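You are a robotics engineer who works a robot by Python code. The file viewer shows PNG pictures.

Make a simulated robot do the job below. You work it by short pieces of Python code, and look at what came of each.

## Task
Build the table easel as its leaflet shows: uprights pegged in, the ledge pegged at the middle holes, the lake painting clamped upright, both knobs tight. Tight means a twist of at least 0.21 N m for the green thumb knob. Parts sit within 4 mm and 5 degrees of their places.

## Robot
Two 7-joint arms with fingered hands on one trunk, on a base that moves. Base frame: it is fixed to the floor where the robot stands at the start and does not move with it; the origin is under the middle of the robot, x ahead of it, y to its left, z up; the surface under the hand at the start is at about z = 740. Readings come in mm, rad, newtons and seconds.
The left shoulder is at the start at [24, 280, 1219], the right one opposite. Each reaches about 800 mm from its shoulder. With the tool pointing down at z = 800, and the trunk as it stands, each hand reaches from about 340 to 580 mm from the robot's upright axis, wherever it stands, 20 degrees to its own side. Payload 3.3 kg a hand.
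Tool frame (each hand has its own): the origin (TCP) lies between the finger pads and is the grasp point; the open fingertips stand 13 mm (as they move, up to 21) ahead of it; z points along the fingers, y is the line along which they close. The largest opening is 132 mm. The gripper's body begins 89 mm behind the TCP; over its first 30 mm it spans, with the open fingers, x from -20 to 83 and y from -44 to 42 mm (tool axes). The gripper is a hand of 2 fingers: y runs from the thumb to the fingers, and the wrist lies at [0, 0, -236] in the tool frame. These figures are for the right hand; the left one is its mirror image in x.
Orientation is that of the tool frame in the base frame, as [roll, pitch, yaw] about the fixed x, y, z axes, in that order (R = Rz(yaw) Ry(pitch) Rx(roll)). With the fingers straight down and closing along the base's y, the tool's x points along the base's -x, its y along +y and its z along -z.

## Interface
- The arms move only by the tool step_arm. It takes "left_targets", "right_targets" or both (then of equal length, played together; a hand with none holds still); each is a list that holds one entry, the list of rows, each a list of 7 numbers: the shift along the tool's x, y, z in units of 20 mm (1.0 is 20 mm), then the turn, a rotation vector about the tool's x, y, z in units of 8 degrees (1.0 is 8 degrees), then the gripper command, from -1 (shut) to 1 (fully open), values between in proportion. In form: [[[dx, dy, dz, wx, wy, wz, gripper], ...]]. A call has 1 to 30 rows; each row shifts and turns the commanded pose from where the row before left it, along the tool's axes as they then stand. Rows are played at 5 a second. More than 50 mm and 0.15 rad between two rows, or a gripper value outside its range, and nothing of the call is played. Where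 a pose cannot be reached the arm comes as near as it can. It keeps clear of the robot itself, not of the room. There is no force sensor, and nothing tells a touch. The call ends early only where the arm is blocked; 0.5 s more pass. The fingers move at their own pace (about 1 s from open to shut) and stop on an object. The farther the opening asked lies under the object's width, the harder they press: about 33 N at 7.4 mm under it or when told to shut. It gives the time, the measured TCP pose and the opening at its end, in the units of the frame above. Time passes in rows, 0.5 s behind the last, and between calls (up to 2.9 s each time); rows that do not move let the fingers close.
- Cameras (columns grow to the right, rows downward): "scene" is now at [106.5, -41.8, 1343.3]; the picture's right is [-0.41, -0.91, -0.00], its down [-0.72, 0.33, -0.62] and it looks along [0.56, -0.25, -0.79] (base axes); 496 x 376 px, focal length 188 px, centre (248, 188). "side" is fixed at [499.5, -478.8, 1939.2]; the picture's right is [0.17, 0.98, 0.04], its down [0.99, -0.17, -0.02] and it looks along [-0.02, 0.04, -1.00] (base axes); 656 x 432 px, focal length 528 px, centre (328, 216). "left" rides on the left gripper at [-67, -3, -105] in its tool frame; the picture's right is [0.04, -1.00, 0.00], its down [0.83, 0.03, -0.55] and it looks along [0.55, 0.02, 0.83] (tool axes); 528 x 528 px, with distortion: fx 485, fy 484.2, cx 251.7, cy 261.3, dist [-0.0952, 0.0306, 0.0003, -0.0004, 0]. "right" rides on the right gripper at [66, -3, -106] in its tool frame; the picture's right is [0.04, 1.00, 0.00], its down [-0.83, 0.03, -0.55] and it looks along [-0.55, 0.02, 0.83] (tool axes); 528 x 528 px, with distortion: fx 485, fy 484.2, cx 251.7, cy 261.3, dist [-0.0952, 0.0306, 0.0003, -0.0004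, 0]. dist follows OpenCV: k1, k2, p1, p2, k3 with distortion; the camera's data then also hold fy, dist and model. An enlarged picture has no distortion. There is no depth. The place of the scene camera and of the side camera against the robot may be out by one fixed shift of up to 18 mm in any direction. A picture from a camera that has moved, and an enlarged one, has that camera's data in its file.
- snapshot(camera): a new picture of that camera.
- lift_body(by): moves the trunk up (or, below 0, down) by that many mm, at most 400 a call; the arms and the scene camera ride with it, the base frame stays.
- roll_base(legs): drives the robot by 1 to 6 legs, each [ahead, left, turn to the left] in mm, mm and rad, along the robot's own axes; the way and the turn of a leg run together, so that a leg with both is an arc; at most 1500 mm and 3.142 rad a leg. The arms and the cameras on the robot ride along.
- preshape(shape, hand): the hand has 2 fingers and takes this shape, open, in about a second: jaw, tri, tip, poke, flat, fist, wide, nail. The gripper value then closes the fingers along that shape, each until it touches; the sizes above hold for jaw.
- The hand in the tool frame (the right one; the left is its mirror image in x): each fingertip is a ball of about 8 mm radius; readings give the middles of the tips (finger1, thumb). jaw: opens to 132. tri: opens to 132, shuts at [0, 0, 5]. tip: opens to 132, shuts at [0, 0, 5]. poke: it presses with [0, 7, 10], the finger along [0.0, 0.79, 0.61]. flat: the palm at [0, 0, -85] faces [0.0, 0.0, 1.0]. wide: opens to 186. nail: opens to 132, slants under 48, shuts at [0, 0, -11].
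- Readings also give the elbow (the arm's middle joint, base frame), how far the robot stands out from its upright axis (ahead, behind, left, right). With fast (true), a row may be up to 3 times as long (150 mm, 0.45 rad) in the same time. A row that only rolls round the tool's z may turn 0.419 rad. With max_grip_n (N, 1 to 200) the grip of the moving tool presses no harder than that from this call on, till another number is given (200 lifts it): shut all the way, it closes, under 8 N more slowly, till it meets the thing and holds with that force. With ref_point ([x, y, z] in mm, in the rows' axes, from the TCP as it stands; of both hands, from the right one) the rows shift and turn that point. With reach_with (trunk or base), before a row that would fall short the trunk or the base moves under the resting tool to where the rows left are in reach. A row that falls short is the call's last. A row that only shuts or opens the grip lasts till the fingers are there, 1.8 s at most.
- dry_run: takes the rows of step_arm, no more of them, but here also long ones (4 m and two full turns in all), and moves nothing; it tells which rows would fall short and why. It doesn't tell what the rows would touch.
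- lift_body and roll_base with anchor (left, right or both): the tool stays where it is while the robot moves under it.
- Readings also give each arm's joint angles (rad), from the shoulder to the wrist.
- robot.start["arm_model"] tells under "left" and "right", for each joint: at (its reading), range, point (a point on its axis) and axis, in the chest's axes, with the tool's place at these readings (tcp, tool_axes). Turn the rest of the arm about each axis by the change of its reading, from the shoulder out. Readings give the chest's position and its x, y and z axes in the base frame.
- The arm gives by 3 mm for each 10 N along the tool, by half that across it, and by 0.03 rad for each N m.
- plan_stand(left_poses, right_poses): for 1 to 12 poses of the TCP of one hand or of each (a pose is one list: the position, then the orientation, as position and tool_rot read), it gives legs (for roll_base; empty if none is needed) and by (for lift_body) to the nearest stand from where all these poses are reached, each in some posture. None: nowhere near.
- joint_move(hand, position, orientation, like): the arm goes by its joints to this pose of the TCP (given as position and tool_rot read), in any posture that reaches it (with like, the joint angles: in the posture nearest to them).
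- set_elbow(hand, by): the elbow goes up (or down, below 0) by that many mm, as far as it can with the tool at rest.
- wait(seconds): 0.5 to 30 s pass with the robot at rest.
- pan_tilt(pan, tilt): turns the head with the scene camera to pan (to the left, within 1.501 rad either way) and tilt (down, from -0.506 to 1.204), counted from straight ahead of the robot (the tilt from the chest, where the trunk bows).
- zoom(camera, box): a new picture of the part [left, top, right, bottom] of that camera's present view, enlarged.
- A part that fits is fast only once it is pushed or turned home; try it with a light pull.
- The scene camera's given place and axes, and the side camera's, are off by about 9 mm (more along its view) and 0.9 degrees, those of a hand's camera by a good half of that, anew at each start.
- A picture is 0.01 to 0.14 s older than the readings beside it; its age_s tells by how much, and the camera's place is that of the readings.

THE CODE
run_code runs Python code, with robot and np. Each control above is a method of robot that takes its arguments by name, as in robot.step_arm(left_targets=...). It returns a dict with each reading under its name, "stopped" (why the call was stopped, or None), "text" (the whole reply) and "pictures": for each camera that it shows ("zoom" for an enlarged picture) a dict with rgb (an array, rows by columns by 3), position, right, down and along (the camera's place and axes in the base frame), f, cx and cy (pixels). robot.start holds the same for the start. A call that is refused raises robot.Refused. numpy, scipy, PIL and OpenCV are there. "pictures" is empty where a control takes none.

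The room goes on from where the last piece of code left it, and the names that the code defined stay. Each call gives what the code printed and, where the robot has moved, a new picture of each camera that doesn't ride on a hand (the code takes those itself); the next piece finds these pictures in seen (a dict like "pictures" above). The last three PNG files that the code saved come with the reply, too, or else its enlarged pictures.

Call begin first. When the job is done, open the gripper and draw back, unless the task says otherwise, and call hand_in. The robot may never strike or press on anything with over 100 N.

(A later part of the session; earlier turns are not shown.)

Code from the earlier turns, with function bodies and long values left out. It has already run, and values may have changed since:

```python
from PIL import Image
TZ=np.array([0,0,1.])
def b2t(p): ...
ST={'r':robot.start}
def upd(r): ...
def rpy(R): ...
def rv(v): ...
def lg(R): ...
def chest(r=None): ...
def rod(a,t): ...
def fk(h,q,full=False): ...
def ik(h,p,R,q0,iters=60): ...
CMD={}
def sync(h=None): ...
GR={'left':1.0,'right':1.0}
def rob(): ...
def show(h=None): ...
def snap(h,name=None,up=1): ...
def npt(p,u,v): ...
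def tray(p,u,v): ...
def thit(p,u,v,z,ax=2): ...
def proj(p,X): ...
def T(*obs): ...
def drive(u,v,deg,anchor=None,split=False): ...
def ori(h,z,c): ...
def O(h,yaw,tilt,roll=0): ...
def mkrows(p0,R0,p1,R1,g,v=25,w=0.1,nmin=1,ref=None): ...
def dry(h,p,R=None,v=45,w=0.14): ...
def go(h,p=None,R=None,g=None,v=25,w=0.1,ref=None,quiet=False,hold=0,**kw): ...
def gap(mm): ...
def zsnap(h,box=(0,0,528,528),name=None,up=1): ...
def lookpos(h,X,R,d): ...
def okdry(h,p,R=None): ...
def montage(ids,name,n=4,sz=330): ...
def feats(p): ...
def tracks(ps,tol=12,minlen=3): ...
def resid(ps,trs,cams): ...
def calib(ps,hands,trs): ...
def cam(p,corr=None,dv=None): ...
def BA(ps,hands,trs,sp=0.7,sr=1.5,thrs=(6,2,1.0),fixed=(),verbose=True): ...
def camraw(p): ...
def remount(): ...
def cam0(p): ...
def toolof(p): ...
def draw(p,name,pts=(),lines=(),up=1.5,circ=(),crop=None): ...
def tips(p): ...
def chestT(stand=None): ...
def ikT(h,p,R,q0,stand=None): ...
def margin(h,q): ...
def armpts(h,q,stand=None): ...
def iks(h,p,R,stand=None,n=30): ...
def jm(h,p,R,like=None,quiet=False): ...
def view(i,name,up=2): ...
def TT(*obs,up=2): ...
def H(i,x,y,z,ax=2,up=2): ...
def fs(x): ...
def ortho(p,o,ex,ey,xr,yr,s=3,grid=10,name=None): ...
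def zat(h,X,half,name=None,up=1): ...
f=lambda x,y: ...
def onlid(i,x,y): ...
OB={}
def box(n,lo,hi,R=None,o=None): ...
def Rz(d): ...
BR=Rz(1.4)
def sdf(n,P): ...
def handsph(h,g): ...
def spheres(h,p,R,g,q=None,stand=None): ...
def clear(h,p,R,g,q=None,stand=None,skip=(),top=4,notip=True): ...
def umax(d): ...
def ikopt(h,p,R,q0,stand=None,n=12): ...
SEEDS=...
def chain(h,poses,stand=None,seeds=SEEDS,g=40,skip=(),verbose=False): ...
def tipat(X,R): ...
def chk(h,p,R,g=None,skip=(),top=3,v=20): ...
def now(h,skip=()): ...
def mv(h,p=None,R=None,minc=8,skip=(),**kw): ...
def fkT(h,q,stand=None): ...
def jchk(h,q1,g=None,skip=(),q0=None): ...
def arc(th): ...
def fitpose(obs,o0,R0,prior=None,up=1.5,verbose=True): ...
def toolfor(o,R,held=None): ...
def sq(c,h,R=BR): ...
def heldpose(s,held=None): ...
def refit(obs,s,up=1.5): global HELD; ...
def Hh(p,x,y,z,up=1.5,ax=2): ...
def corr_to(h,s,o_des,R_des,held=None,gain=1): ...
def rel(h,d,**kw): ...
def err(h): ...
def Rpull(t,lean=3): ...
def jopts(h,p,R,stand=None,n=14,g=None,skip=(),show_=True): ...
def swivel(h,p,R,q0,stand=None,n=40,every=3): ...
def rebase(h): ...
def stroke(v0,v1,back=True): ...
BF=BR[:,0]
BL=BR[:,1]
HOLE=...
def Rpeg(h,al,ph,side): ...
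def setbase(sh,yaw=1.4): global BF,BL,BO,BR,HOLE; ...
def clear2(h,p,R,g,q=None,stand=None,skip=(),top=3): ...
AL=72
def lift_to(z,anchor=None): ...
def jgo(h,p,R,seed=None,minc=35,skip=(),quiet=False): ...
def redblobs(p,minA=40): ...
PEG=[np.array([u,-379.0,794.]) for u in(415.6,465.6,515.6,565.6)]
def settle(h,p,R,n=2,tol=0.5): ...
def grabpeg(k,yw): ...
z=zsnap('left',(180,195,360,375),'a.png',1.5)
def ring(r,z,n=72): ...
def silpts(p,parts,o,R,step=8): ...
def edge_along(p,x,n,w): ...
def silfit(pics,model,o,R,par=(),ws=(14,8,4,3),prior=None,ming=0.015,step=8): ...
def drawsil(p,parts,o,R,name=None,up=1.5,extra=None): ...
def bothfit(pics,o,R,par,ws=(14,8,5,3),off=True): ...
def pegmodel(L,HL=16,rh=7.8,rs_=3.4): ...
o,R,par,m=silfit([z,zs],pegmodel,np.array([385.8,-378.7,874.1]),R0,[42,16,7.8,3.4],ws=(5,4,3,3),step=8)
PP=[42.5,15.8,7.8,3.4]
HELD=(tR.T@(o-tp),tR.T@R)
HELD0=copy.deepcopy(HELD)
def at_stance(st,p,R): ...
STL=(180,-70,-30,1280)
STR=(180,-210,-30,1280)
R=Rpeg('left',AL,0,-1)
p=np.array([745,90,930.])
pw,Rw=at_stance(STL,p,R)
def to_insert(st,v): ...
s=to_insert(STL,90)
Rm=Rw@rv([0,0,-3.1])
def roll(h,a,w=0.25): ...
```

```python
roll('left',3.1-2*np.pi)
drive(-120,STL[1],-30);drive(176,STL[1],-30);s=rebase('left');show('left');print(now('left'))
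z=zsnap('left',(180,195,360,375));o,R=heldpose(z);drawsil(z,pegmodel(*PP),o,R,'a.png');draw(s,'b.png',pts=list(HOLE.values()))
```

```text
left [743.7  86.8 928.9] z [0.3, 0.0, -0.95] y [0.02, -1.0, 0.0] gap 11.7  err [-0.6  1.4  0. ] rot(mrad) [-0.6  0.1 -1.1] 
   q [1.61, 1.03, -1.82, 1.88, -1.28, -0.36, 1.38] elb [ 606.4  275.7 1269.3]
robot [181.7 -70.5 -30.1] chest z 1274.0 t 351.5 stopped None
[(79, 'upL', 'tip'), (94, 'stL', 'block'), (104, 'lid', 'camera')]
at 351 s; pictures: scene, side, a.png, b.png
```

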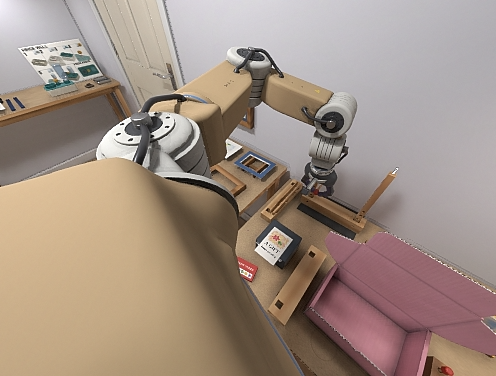

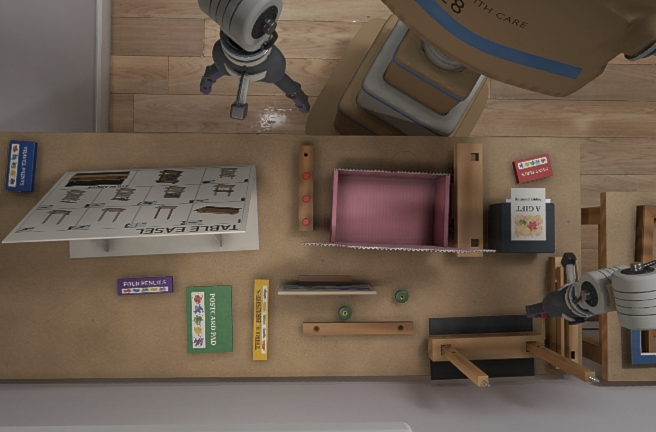

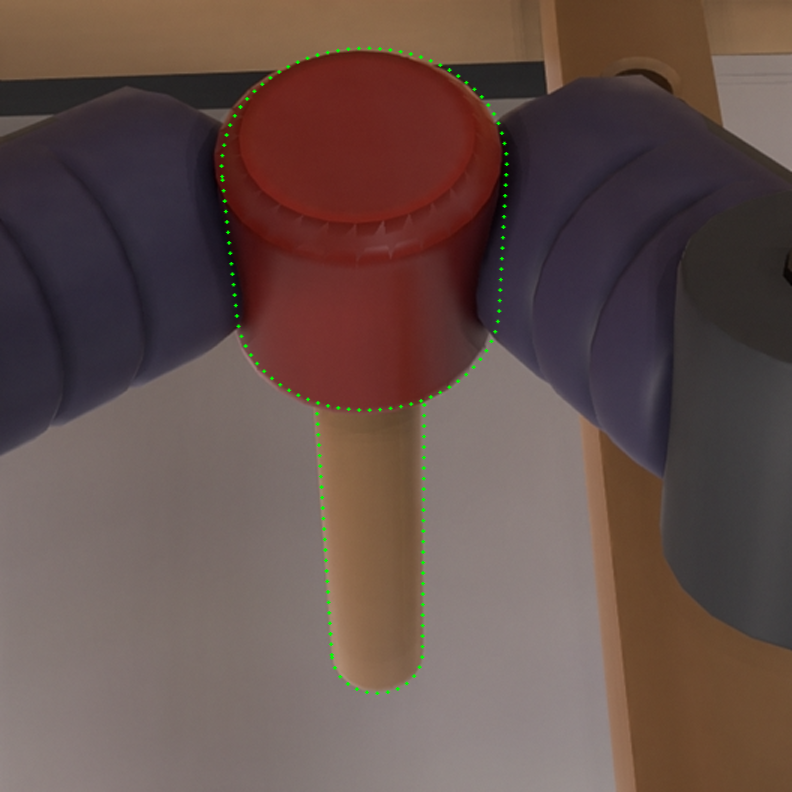

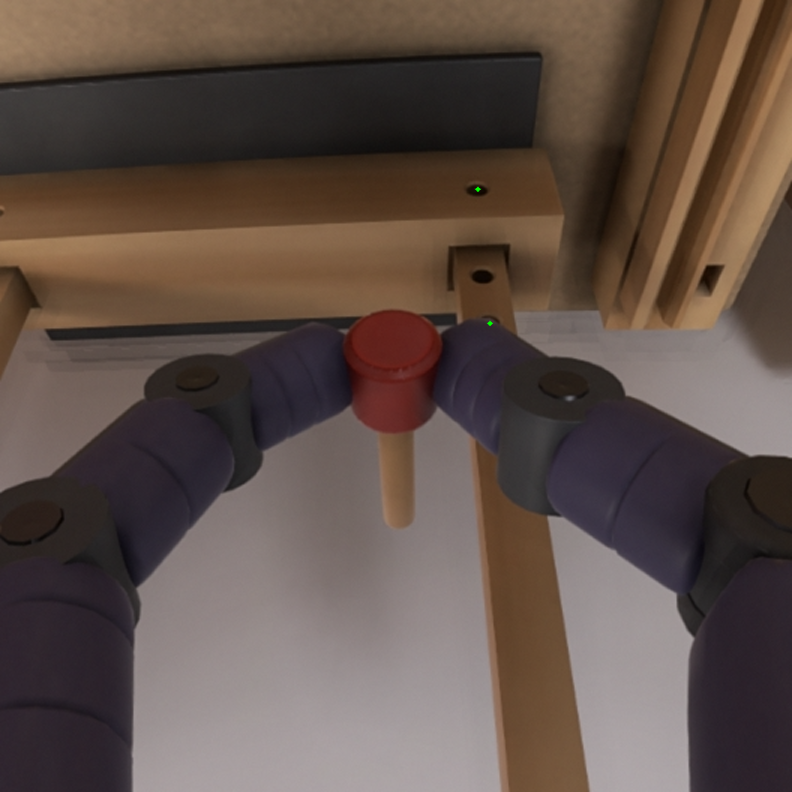

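```python
def refitpeg(z,name=None,ws=(8,5,3,3)):
    global HELD
    o0,R0=heldpose(z);cz=cam(z)[0];d=(o0-R0[:,2]*8-cz);d/=np.linalg.norm(d)
    o,R,_,m=silfit([z],lambda:pegmodel(*PP),o0,R0,[],ws=ws,prior=lambda o,R:np.array([((o-R[:,2]*8)-(o0-R0[:,2]*8))@d*30,lg(R0.T@R)[2]*100]))
    tp,tR=toolof(z);old=HELD;HELD=(tR.T@(o-tp),tR.T@R)
    print('peg shift',HELD[0]-old[0],'turn deg',np.degrees(lg(HELD[1]@old[1].T)),'med',round(m,2))
    return o,R
def pegtool(tip,ph,axis=None):
    axis=BF if axis is None else axis
    R=Rpeg('left',AL,ph,-1);a=R@HELD[1][:,2];c=np.cross(a,axis);R=rv(c)@R
    return np.array(tip)-R@(HELD[0]+HELD[1][:,2]*PP[0]),R
def circ3(c,r,n=BF): 
    a=np.cross(n,TZ);a/=np.linalg.norm(a);b=np.cross(n,a);return [c+r*(a*np.cos(t)+b*np.sin(t)) for t in np.linspace(0,2*np.pi,25)]
def pegview(k,name='a.png'):
    s=snap('left');z=zsnap('left',(205,280,325,400));o,R=heldpose(z)
    drawsil(z,pegmodel(*PP),o,R,name,extra=dict(lines=[circ3(HOLE[k],5.2)]))
    tip=o+R[:,2]*PP[0];print('tip rel hole (fwd,left,up)',BR.T@(tip-HOLE[k]),'axis err deg',np.degrees(BR.T@R[:,2])[1:])
    return z
refitpeg(z)
k='bL'
a=pegtool(HOLE[k]-BF*20+[0,0,45],0);mv('left',*a,v=15,quiet=True)
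sA=snap('left');zA=zat('left',HOLE[k],50,'b.png',1.5)
a=pegtool(HOLE[k]-BF*14,0);mv('left',*a,v=10);settle('left',*a,n=1)
zB=pegview(k)
```

```text
peg shift [0.  0.2 0. ] turn deg [ 0.1 -0.3 -0.3] med 0.53
left [752.7 117.  777.4] z [0.31, 0.0, -0.95] y [0.02, -1.0, 0.0] gap 11.7  err [ 0.8 -0.4  0.4] rot(mrad) [-0.6  0.  -1.2] 
   q [1.23, 0.96, -1.95, 1.53, -0.73, -0.46, 1.04] elb [ 600.6  263.2 1199.9]
robot [181.4 -70.4 -30.1] chest z 1274.8 t 355.4 stopped None
   path [(20, 'ledge', 'finger'), (31, 'plate', 'tip'), (31, 'table', 'finger')] now [(18, 'ledge', 'finger'), (30, 'plate', 'tip'), (31, 'table', 'finger')]
tip rel hole (fwd,left,up) [-13.9   1.1   0.3] axis err deg [-0.   0.1]
at 356 s; pictures: scene, side, b.png, a.png
```

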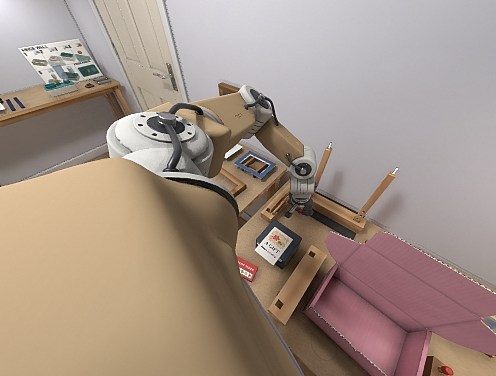

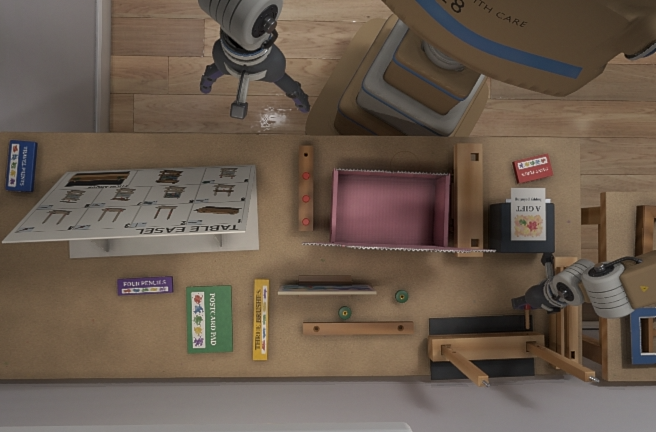

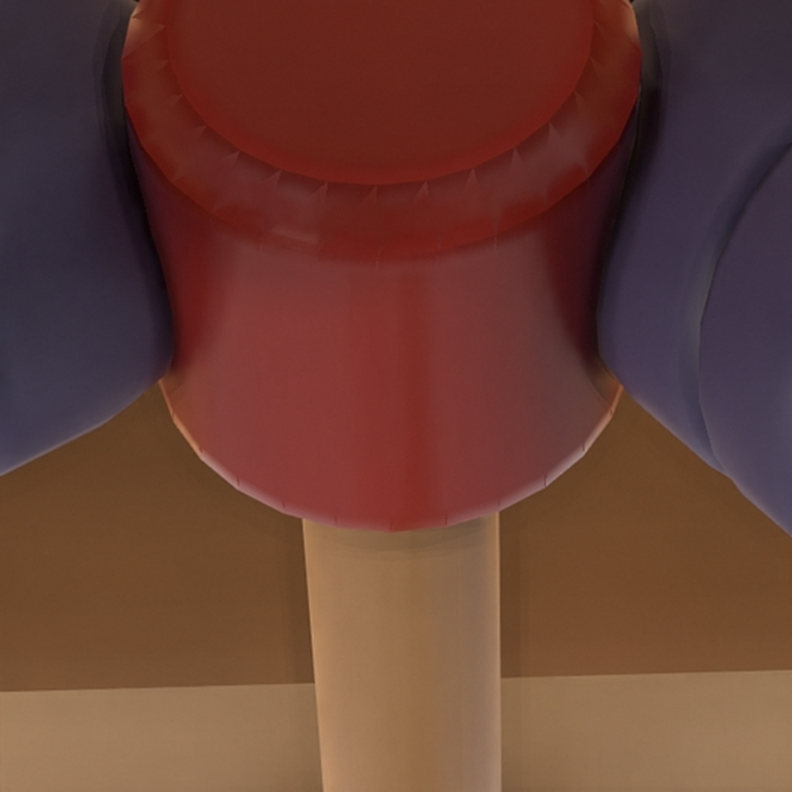

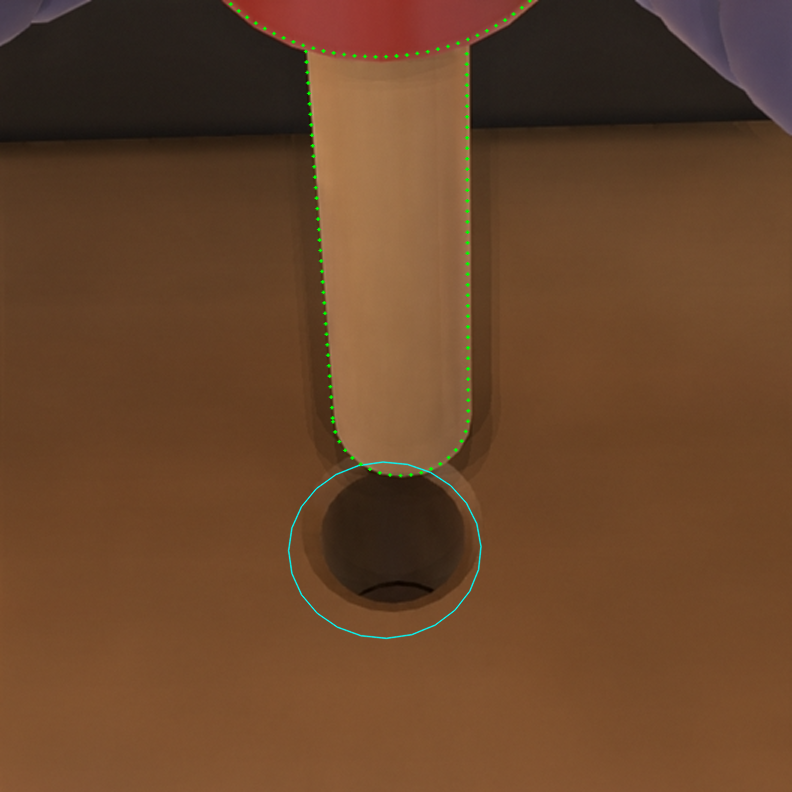

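```python
def onface(z,x,y,k,up=1.5):
    o,d=tray(z,(x+.5)/up-.5,(y+.5)/up-.5);return o+d*((HOLE[k]-o)@BF)/(d@BF)
hn=onface(zB,392,533,k);print(hn,hn-HOLE[k]);HOLE[k]=hn
def servo(k,d,ph,z):
    "move so that the tip is d before the hole, using picture z as the reference"
    dp,dR=pegtool(HOLE[k]-BF*d,ph);tp,tR=toolof(z);cp,cR=CMD['left']
    go('left',cp+dp-tp,rv(lg(dR@tR.T)*0.5)@cR,v=5,quiet=True)
servo(k,3,0,zB)
zB=pegview(k)
zs=zat('side',HOLE[k]-BF*15,36);o,R=heldpose(zB);im=drawsil(zs,pegmodel(*PP),o,R,None,up=3,extra=dict(lines=[circ3(HOLE[k],5)]));Image.fromarray(im[250:1000,600:1400]).save('b.png')
```

```text
[816.3 118.6 773.1] [-0.   0.4 -0.9]
tip rel hole (fwd,left,up) [-4.2  0.2 -0.3] axis err deg [0. 0.]
at 357 s; pictures: scene, side, a.png, b.png
```

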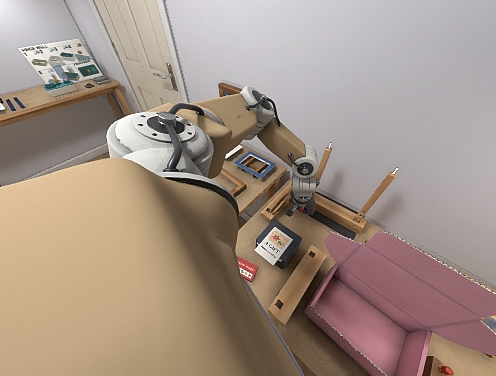

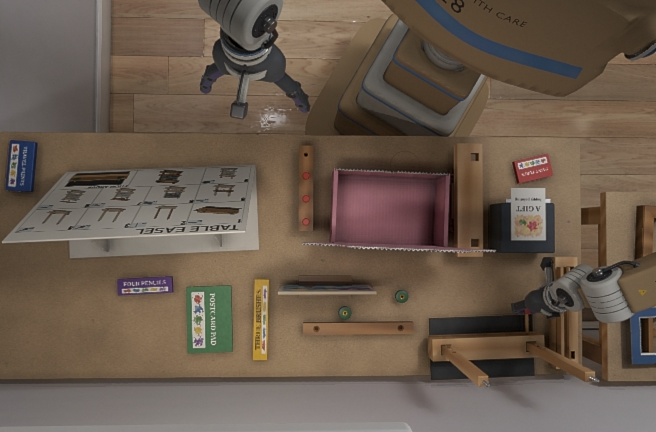

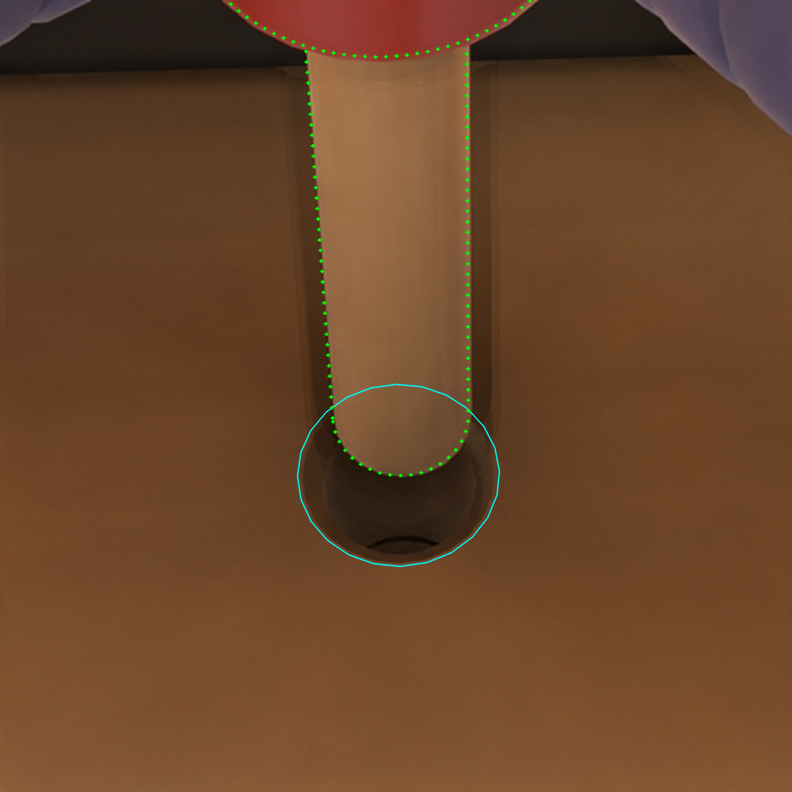

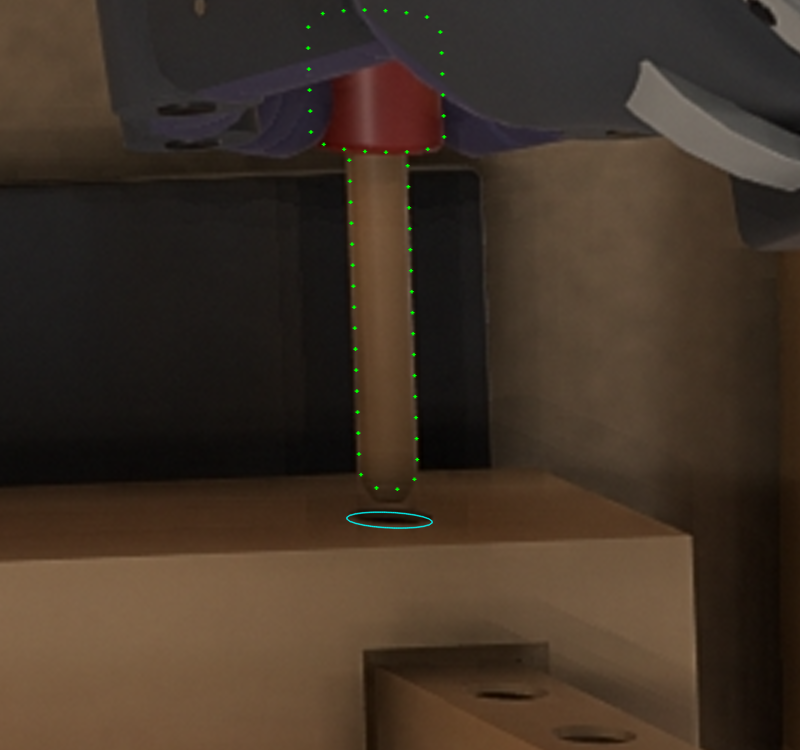

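```python
def push(k,steps,lim=2.8):
    s=snap('left');e0=toolof(s)[0]-CMD['left'][0];zs_=[]
    for d in steps:
        rel('left',BF*d,v=2.5,quiet=True);s=snap('left');e=BR.T@(toolof(s)[0]-CMD['left'][0]-e0);o,R=heldpose(s)
        print('head rel face',BR.T@(o-HOLE[k]),'lag',e,ST['r']['left_finger_gap'])
        if -e[0]>lim: break
push(k,(8,6,6,6))
z=zsnap('left',(170,190,370,390));o,R=heldpose(z);drawsil(z,pegmodel(*PP),o,R,'a.png',extra=dict(lines=[circ3(HOLE[k],5)]))
```

```text
head rel face [-38.2  -0.5  -1.2] lag [ 0.5 -0.7 -0.9] 11.7
head rel face [-31.4  -0.5  -0.5] lag [ 1.3 -0.7 -0.2] 11.7
head rel face [-25.5   0.1   0.2] lag [ 1.2 -0.1  0.6] 11.7
head rel face [-21.   -1.5   1.3] lag [-0.4 -1.7  1.6] 11.7
at 361 s; pictures: scene, side, a.png
```

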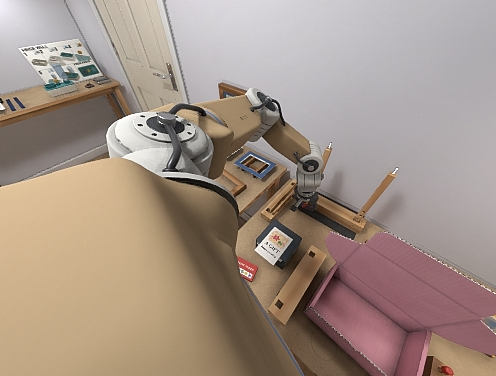

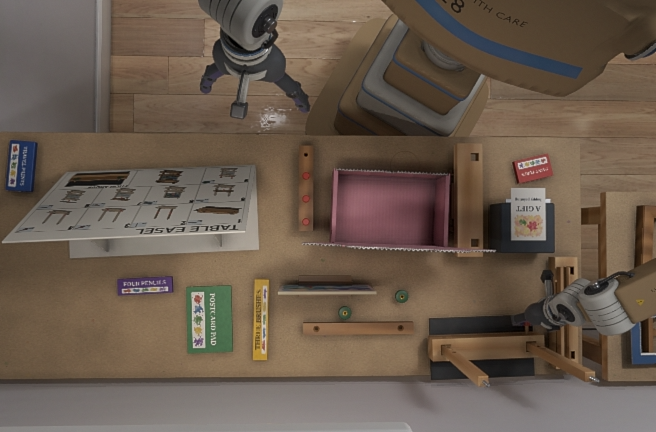

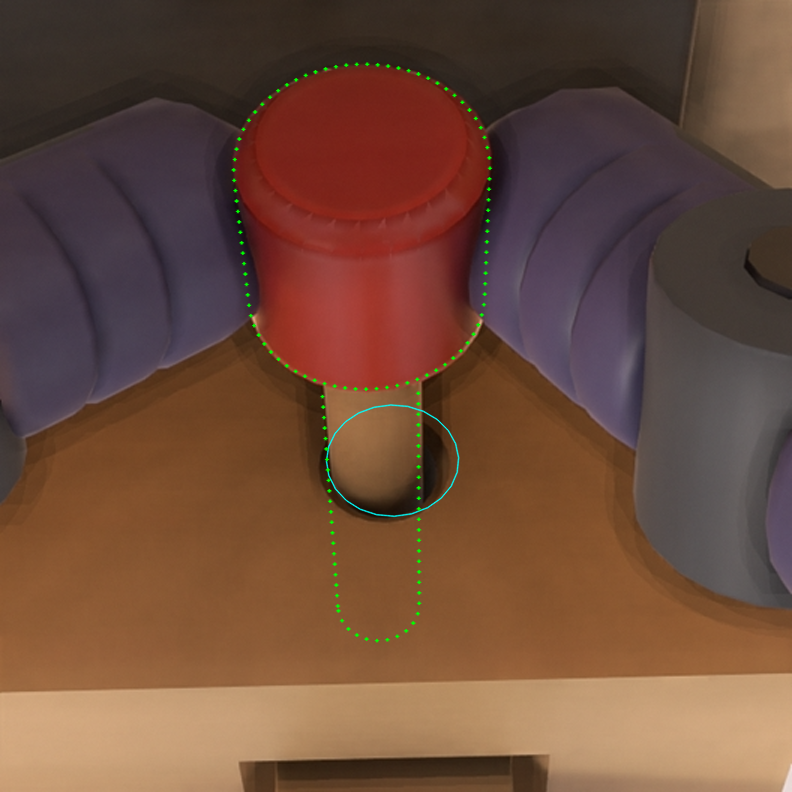

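```python
rel('left',BL*0.5,quiet=True)
push(k,(6,6,4,3,2),lim=2.2)
z=zsnap('left',(170,190,370,390));o,R=heldpose(z);drawsil(z,pegmodel(*PP),o,R,'a.png',extra=dict(lines=[circ3(HOLE[k],5)]))
zs=zat('side',HOLE[k]-BF*5,36,'b.png',1.5)
```

```text
head rel face [-14.6   0.3   0.3] lag [-0.6  0.7 -1.1] 11.7
head rel face [-8.6  0.2  0.4] lag [-0.6  0.7 -1. ] 11.7
head rel face [-4.2 -0.7 -0.2] lag [-0.1 -0.2 -1.6] 11.7
head rel face [-1.6  0.2  0.4] lag [-0.6  0.6 -1. ] 11.6
head rel face [-2.2  0.1 -0.3] lag [-3.2  0.5 -1.7] 11.7
at 365 s; pictures: scene, side, a.png, b.png
```

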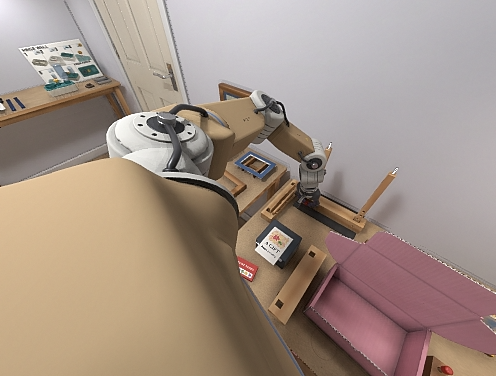

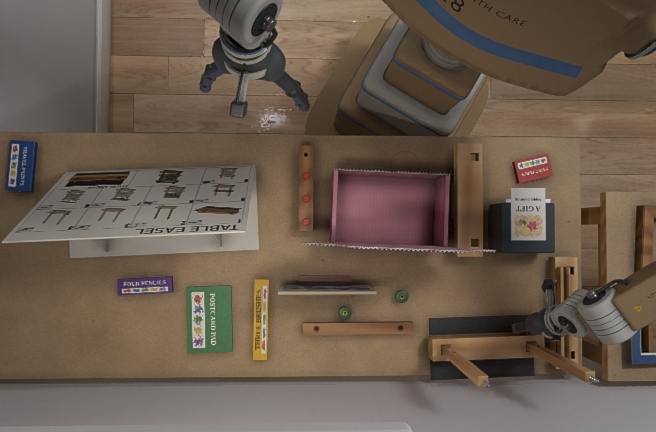

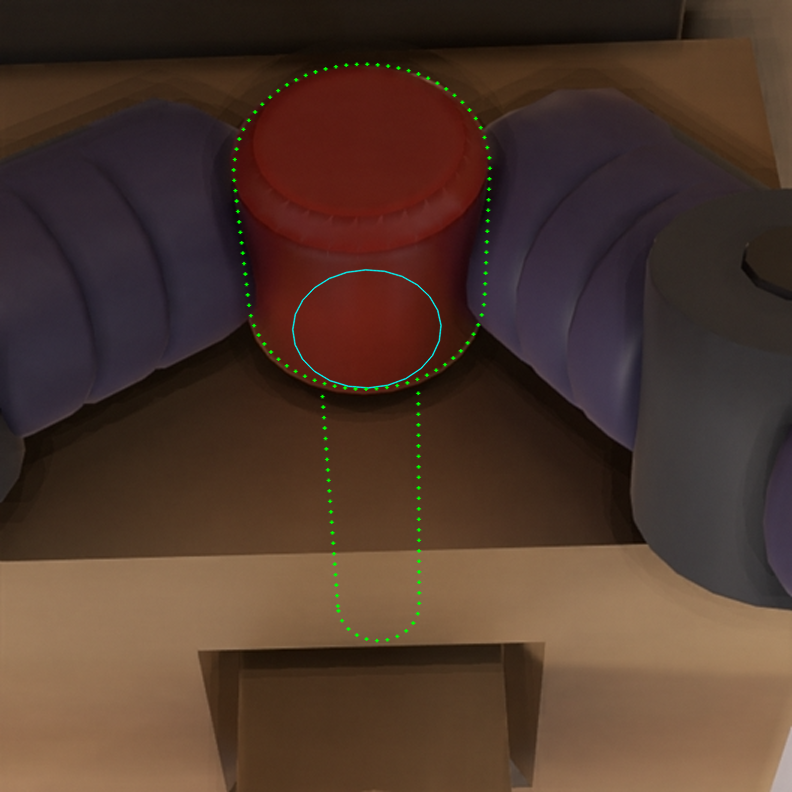

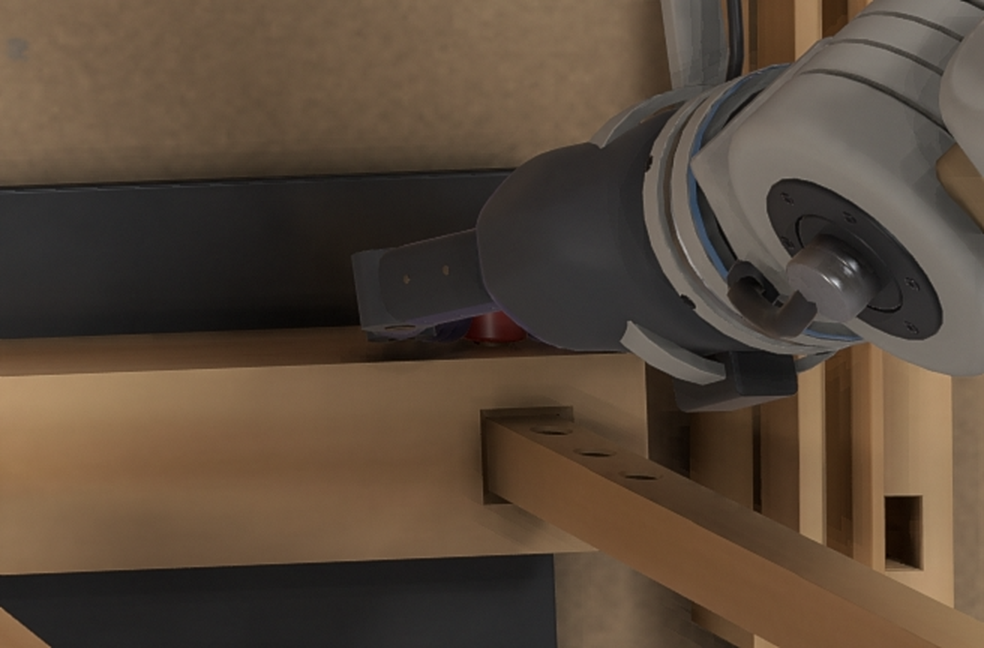

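```python
def seat(k,name='a.png'):
    rel('left',-BF*2,quiet=True)
    go('left',g=gap(30),hold=2,quiet=True)
    rel('left',-BF*28,v=8,quiet=True)
    go('left',g=gap(1),hold=3,quiet=True);print('tips',ST['r']['left_fingertips'])
    s=rebase('left');R=CMD['left'][1];e0=None
    for d in(28,25.5,24,22.5,21,19.5):
        go('left',tipat(HOLE[k]-BF*d,R),v=2,quiet=True);s=snap('left');tp,tR=toolof(s);a=BR.T@(tp+5*tR[:,2]-HOLE[k]);print(d,'tips rel face',a)
        if -a[0]-d>2.5: break
    go('left',tipat(HOLE[k]-BF*40,R),v=6,quiet=True)
    go('left',CMD['left'][0]-R[:,2]*45,g=gap(50),v=12,quiet=True)
    z=zat('left',HOLE[k]-BF*5,45);o=HOLE[k];Rp_=np.stack([BL,TZ,BF],1);drawsil(z,pegmodel(*PP)[:1],o,Rp_,name)
seat(k)
mv('left',[745,90,930],Rpeg('left',AL,0,-1),quiet=True)
zs=zat('side',HOLE[k]-BF*5,36);drawsil(zs,pegmodel(*PP)[:1],HOLE[k],np.stack([BL,TZ,BF],1),'b.png')
```

```text
tips [[0.4, 6.4, 4.3], [-0.4, -4.2, 4.7]]
28 tips rel face [-27.7  -0.6  -0.4]
25.5 tips rel face [-26.8  -0.8   0.5]
24 tips rel face [-25.2  -0.7  -0.8]
22.5 tips rel face [-23.2  -1.    0.1]
21 tips rel face [-22.8  -1.   -0.3]
19.5 tips rel face [-23.6  -0.7   0.1]
at 379 s; pictures: scene, side, a.png, b.png
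```

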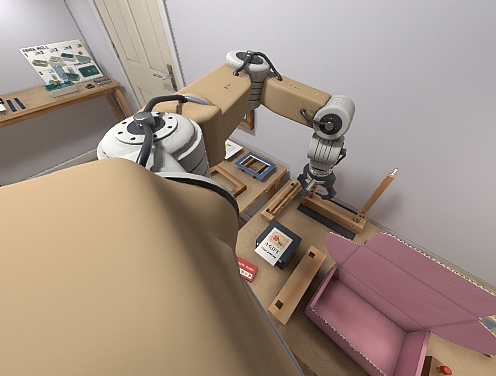

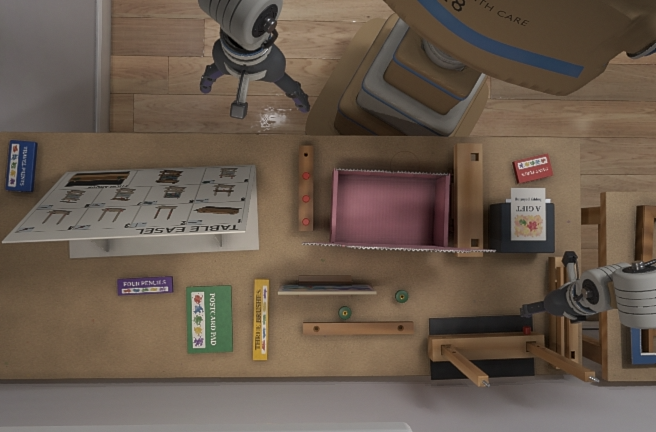

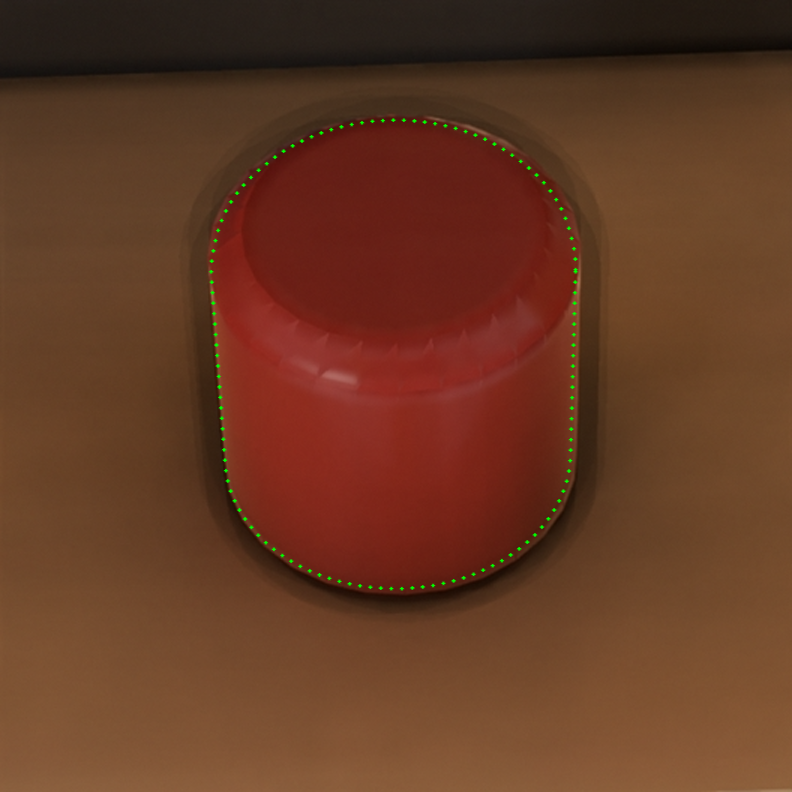

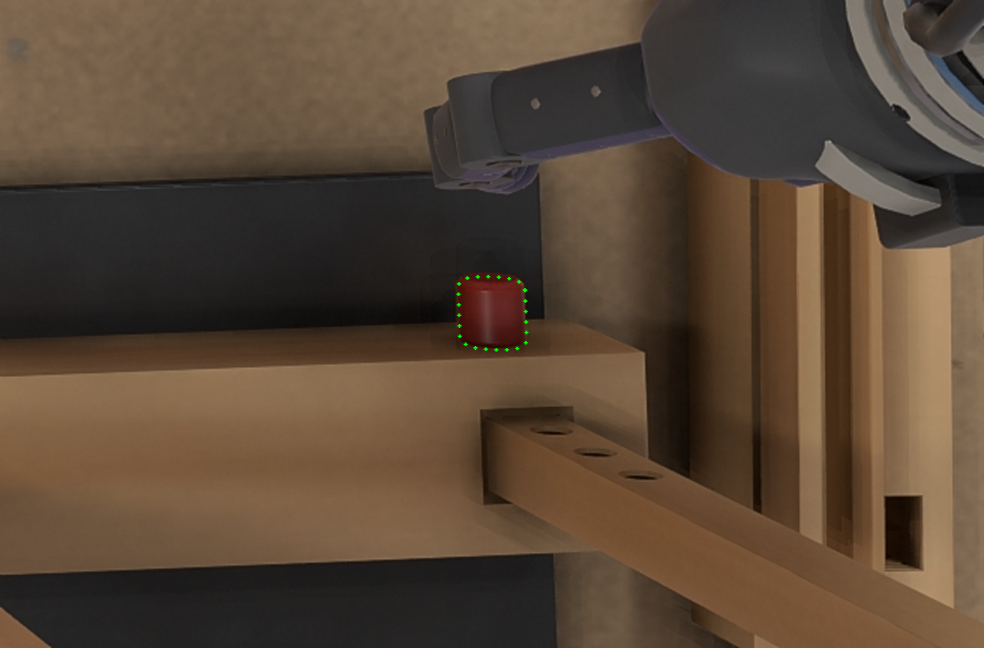

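```python
box('pegbL',[-16,-8,-8],[0,8,8],BR,HOLE['bL'])
YW=[0,5,15,18]
def fetch(k):
    cu,cv_,cd=rob()
    drive(-120,cv_,cd);drive(-212+50*k-(10 if k>1 else 0),-500-(10 if k>1 else 0),-12)
    roll('left',3.18);rebase('left')
    R=O('left',YW[k],AL);pre=tipat(PEG[k],R)-R[:,2]*70+[0,0,50]
    dz=ST['r']['chest position'][2]-1190
    GR['left']=gap(40);go('left',quiet=True)
    jgo('left',pre+[0,0,dz+15],R,[1.39,0.39,-2.14,1.8,-0.77,-1.59,-1.78],minc=40,quiet=True)
    lift_to(1190);rebase('left');show('left')
    s=grabpeg(k,YW[k]);s=settle('left',tipat(PEG[k],R),R,1)
    draw(s,'a.png',up=2,pts=[PEG[k]+[0,0,8.5]],crop=(100,130,428,400));zat('side',PEG[k],36,'b.png',1.2)
PEG=[np.array([u,-378.9,795.5]) for u in(415.8,465.8,515.8,565.8)]
fetch(1)
```

```text
left [ 394.8 -385.8  884.8] z [0.95, 0.08, -0.31] y [-0.08, 1.0, -0.0] gap 40.0  err [-0.3 -0.5 -0.4] rot(mrad) [-0.1 -0.2 -0.3] 
   q [1.09, 0.43, -1.58, 1.79, -1.14, -1.77, -1.85] elb [ 182.8 -183.2 1053.8]
robot [-152.3 -498.6  -11.8] chest z 1188.7 t 391.9 stopped None
[ 0.2 -0.7  0.4] [[-0.3, 23.1, 5.1], [1.0, -22.9, 5.8]]
at 396 s; pictures: scene, side, a.png, b.png
```

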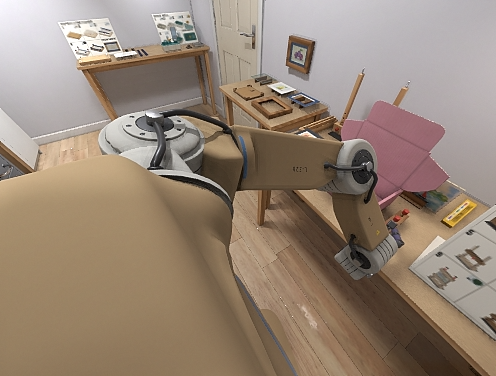

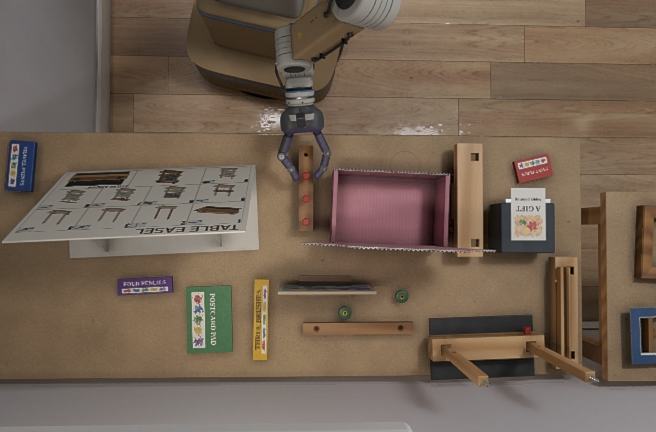

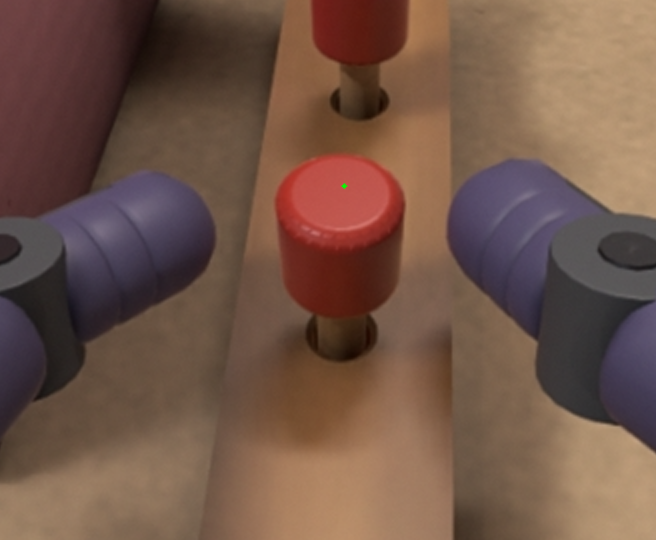

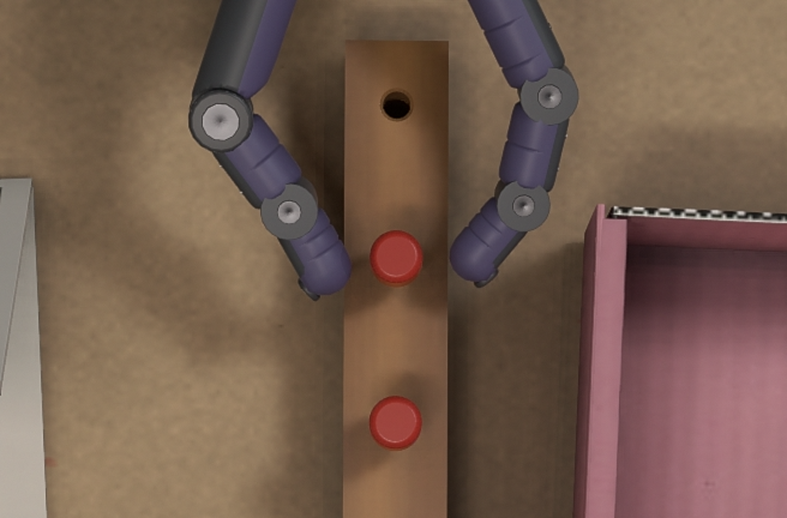

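```python
def takepeg(k,shift):
    global HELD
    rel('left',shift,quiet=True)
    go('left',g=-1,max_grip_n=7,hold=3,quiet=True)
    go('left',g=-1,max_grip_n=14,hold=2,quiet=True);print(ST['r']['left_finger_gap'],ST['r']['left_fingertips'])
    rel('left',[0,0,45],v=6,quiet=True);OB.pop('peg%d'%(k+1),None)
    rel('left',[-20,0,40],v=12,hold=2,quiet=True)
    z=zsnap('left',(180,195,360,375));zs=zat('side',CMD['left'][0],36);zs['ws']=0.35
    HELD=(HELD0[0]+[1.2,0,0.4],HELD0[1]);o,R=refitpeg(z,ws=(14,10,6,3,3))
    print('axis in world',R[:,2]*1000,'held',HELD[0])
    drawsil(z,pegmodel(*PP),o,R,'a.png');im=drawsil(zs,pegmodel(*PP),o,R,None,up=3);Image.fromarray(im[400:900,700:1250]).save('b.png')
takepeg(1,[-0.5,-1.0,0])
```

```text
11.5 [[0.3, 13.6, 4.9], [-0.7, -12.1, 4.3]]
peg shift [-0.1  0.6  0.1] turn deg [ 0.3 -0.5 -0.8] med 0.29
axis in world [   6.8  -13.3 -999.9] held [7.6 1.1 5.9]
at 403 s; pictures: scene, side, a.png, b.png
```

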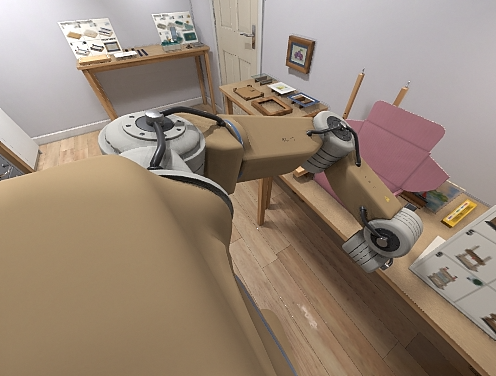

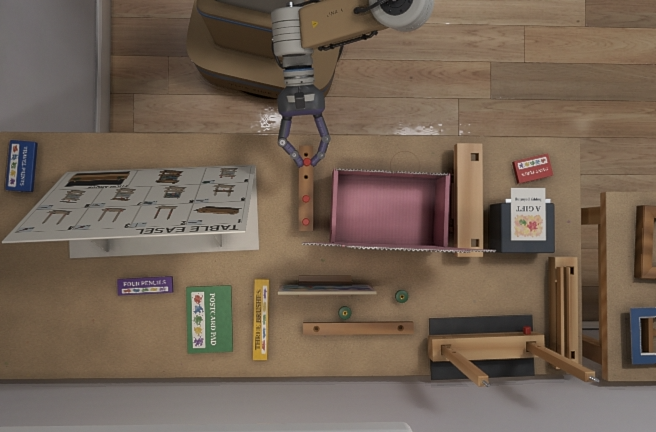

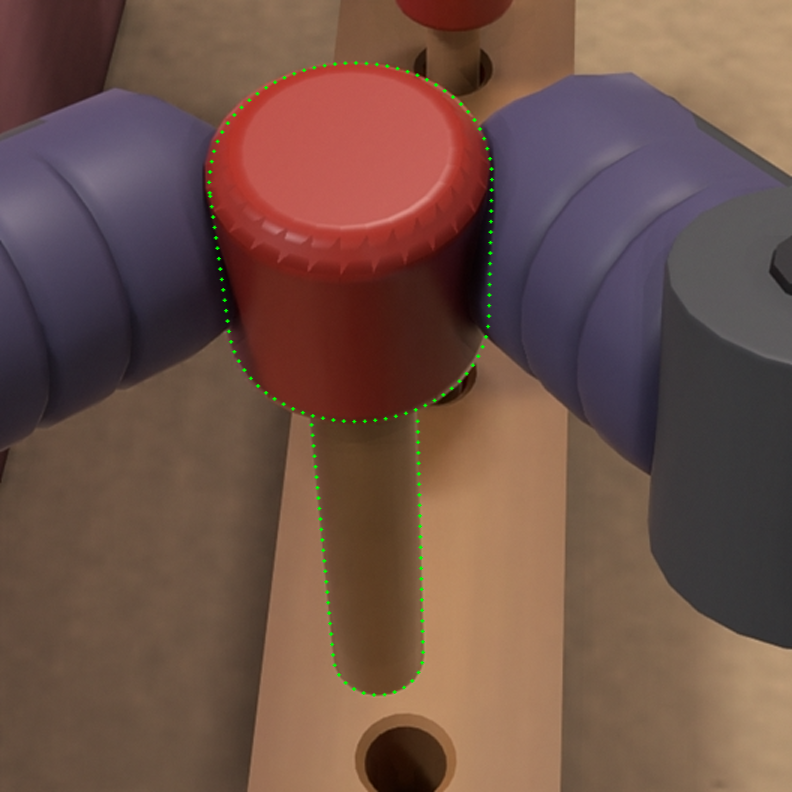

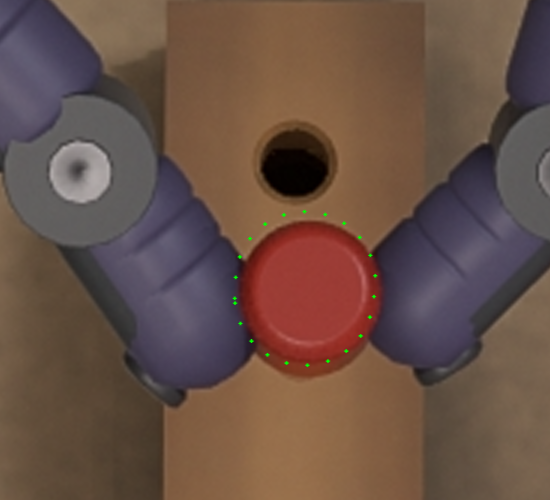

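```python
def carry(vstand):
    rel('left',[-30,0,60],v=20,quiet=True)
    lift_to(1280);rebase('left')
    R=Rpeg('left',AL,0,-1);pw,Rw=at_stance(STL,[745,90,930.],R)
    mv('left',pw,Rw@rv([0,0,-3.1]),minc=30,quiet=True)
    roll('left',3.1-2*np.pi)
    drive(-120,STL[1],-30);drive(176,STL[1],-30)
    if abs(vstand-STL[1])>5: drive(176,vstand,-30)
    s=rebase('left');show('left');print(now('left'))
    z=zsnap('left',(180,195,360,375));refitpeg(z)
    return s
s=carry(-150)
draw(s,'b.png',pts=list(HOLE.values()))
for ph in(0,10,20,30,40,50):
    print(ph,[clear2('left',*pegtool(HOLE['bR']-BF*d+[0,0,h_],ph),14,top=1)[0] for d,h_ in((14,40),(14,0),(-41,0))])
```

```text
NOT MOVED [(145, 'pbox', 'tip'), (171, 'clamp', 'tip'), (184, 'table', 'finger')] left hand would fall short: row 4, 5, 6, 7 (row 4: joint 5, 7 at its end (1 is at the shoulder); short by 29.0 mm and 0.122 rad; another posture of the arm reaches the last pose; with reach_with the robot looks for a place from which the rows are in reach)
left fingertips at the last pose, as now bent (base frame): [[300.0, -210.0, 924.0], [303.0, -236.0, 925.0]]
Traceback (most recent call last):
  File "code99", line 13, in <module>
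    s=carry(-150)
  File "code99", line 6, in carry
    mv('left',pw,Rw@rv([0,0,-3.1]),minc=30,quiet=True)
    ~~^^^^^^^^^^^^^^^^^^^^^^^^^^^^^^^^^^^^^^^^^^^^^^^^
  File "code34", line 15, in mv
    if c[0][0]<minc or not ok: print('NOT MOVED',c,tx[:400]);raise RuntimeError('check')
                                                             ^^^^^^^^^^^^^^^^^^^^^^^^^^^
RuntimeError: check
at 405 s; pictures: scene, side
```

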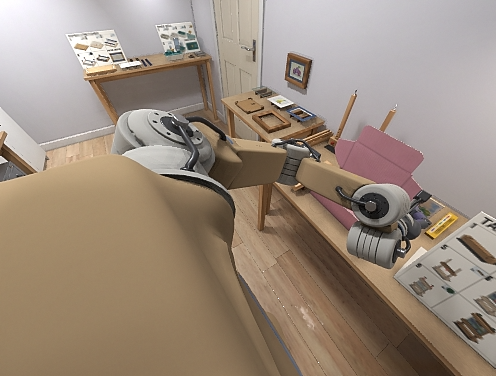

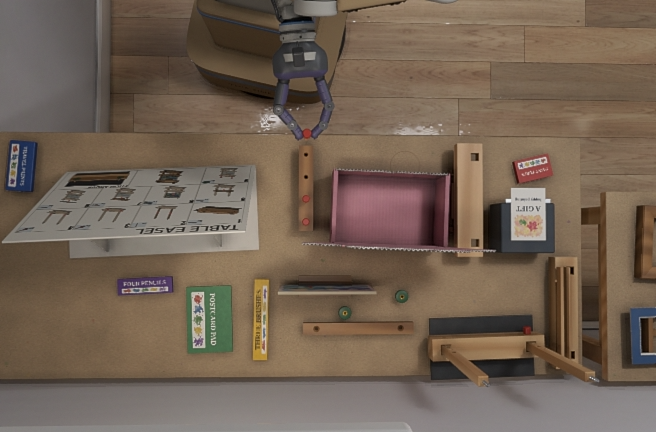

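```python
show('left')
def elbow(h,by):
    r=upd(robot.set_elbow(hand=h,by=float(by)));print('elbow',b2t(r[h+'_elbow']),np.round(r[h+'_joint angles'],2).tolist(),r['stopped']);return r
elbow('left',140)
R=Rpeg('left',AL,0,-1);pw,Rw=at_stance(STL,[745,90,930.],R);print(dry('left',pw,Rw@rv([0,0,-3.1])));print(err('left'))
```

```text
left [ 413.1 -379.9 1030.5] z [0.95, 0.09, -0.31] y [-0.09, 1.0, 0.0] gap 11.4  err [ 0.2 -0.3  0.1] rot(mrad) [ 1.  -0.4 -1.4] 
   q [0.97, 0.46, -1.21, 1.88, -1.27, -1.77, -2.06] elb [ 169.3 -172.  1131.2]
robot [-152.3 -498.6  -11.8] chest z 1278.0 t 405.4 stopped None
elbow [ 203.8 -166.  1235.3] [1.46, 0.5, -2.17, 1.96, 0.41, -1.69, -2.93] None
left hand would fall short: row 4, 5, 6, 7 (row 4: joint 5, 7 at its end (1 is at the shoulder); short by 31.0 mm and 0.122 rad; another posture of the arm reaches the last pose; with reach_with the robot looks for a place from which the rows are in reach)
left fingertips at the last pose, as now bent (base frame): [[300.0, -210.0, 926.0], [303.0, -236.0, 926.0]]
[-0.2  0.6  1.7  2.2 -0.3 -3.5]
at 407 s; pictures: scene, side
```

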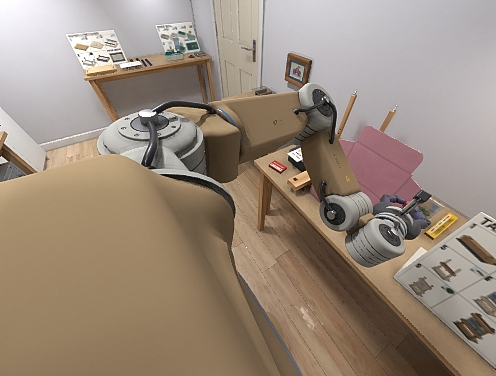

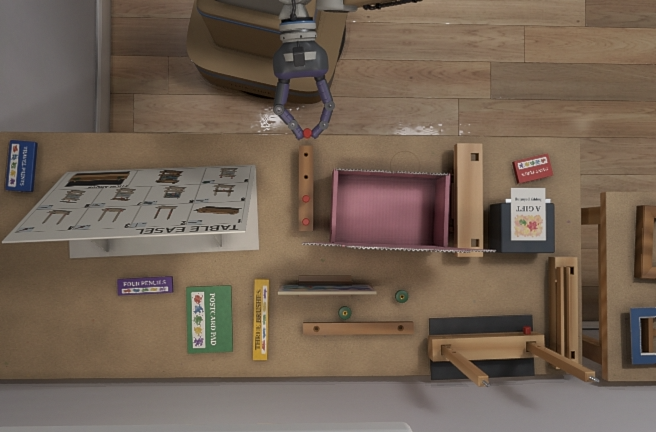

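```python
def dry2(h,wps):
    p0,R0=CMD[h];rows=[]
    for p,R in wps:
        rows+=mkrows(p0,R0,np.array(p,float),R,GR[h],45,0.14)[0];p0,R0=np.array(p,float),R
    if len(rows)>30: return 'too long %d'%len(rows)
    return robot.dry_run(**{h+'_targets':[rows]})['text'].split('\n')[0][:160]
Rm=Rw@rv([0,0,-3.1]);p0=CMD['left'][0]
for nm,w in dict(a=[(p0,O('left',5,40)),(pw,Rm)],b=[(p0+[0,0,-60],O('left',5,30)),(pw,Rm)],c=[(pw,O('left',60,18))],d=[(p0+[0,100,-50],O('left',20,60)),(pw,Rm)],e=[(p0+[-30,0,-30],O('left',-15,45)),(pw,Rm)]).items(): print(nm,dry2('left',w))
q,e=ikopt('left',pw,Rm,[1.79,0.98,-2.13,1.88,-1.11,-0.31,-1.78]);print(jchk('left',q))
```

```text
a left hand would fall short: row 4, 5, 6, 7, 8, 9, 10 (row 4: joint 5, 7 at its end (1 is at the shoulder); short by 0.0 mm and 0.14 rad; another posture of the 
b left hand would fall short: row 6, 7, 8, 9, 10, 11, 12 (row 6: joint 5, 7 at its end (1 is at the shoulder); short by 9.0 mm and 0.122 rad; another posture of t
c left hand would fall short: row 8, 9, 10 (row 8: joint 6, 7 at its end (1 is at the shoulder); short by 19.0 mm and 0.105 rad; another posture of the arm reache
d left hand would fall short: row 6, 7, 8, 9 (row 6: joint 5, 7 at its end (1 is at the shoulder); short by 12.0 mm and 0.07 rad; another posture of the arm reach
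e left hand would fall short: row 5, 6, 7, 8, 9, 10, 11 (row 5: joint 5, 7 at its end (1 is at the shoulder); short by 8.0 mm and 0.105 rad; another posture of th
([(114, 'pbox', 'tip'), (155, 'leaflet', 'tip'), (157, 'lid', 'tip')], array([ 334.2, -383.6,  929.5]), array([ 441.1, -169.9, 1035.2]))
at 407 s; pictures: scene, side
```

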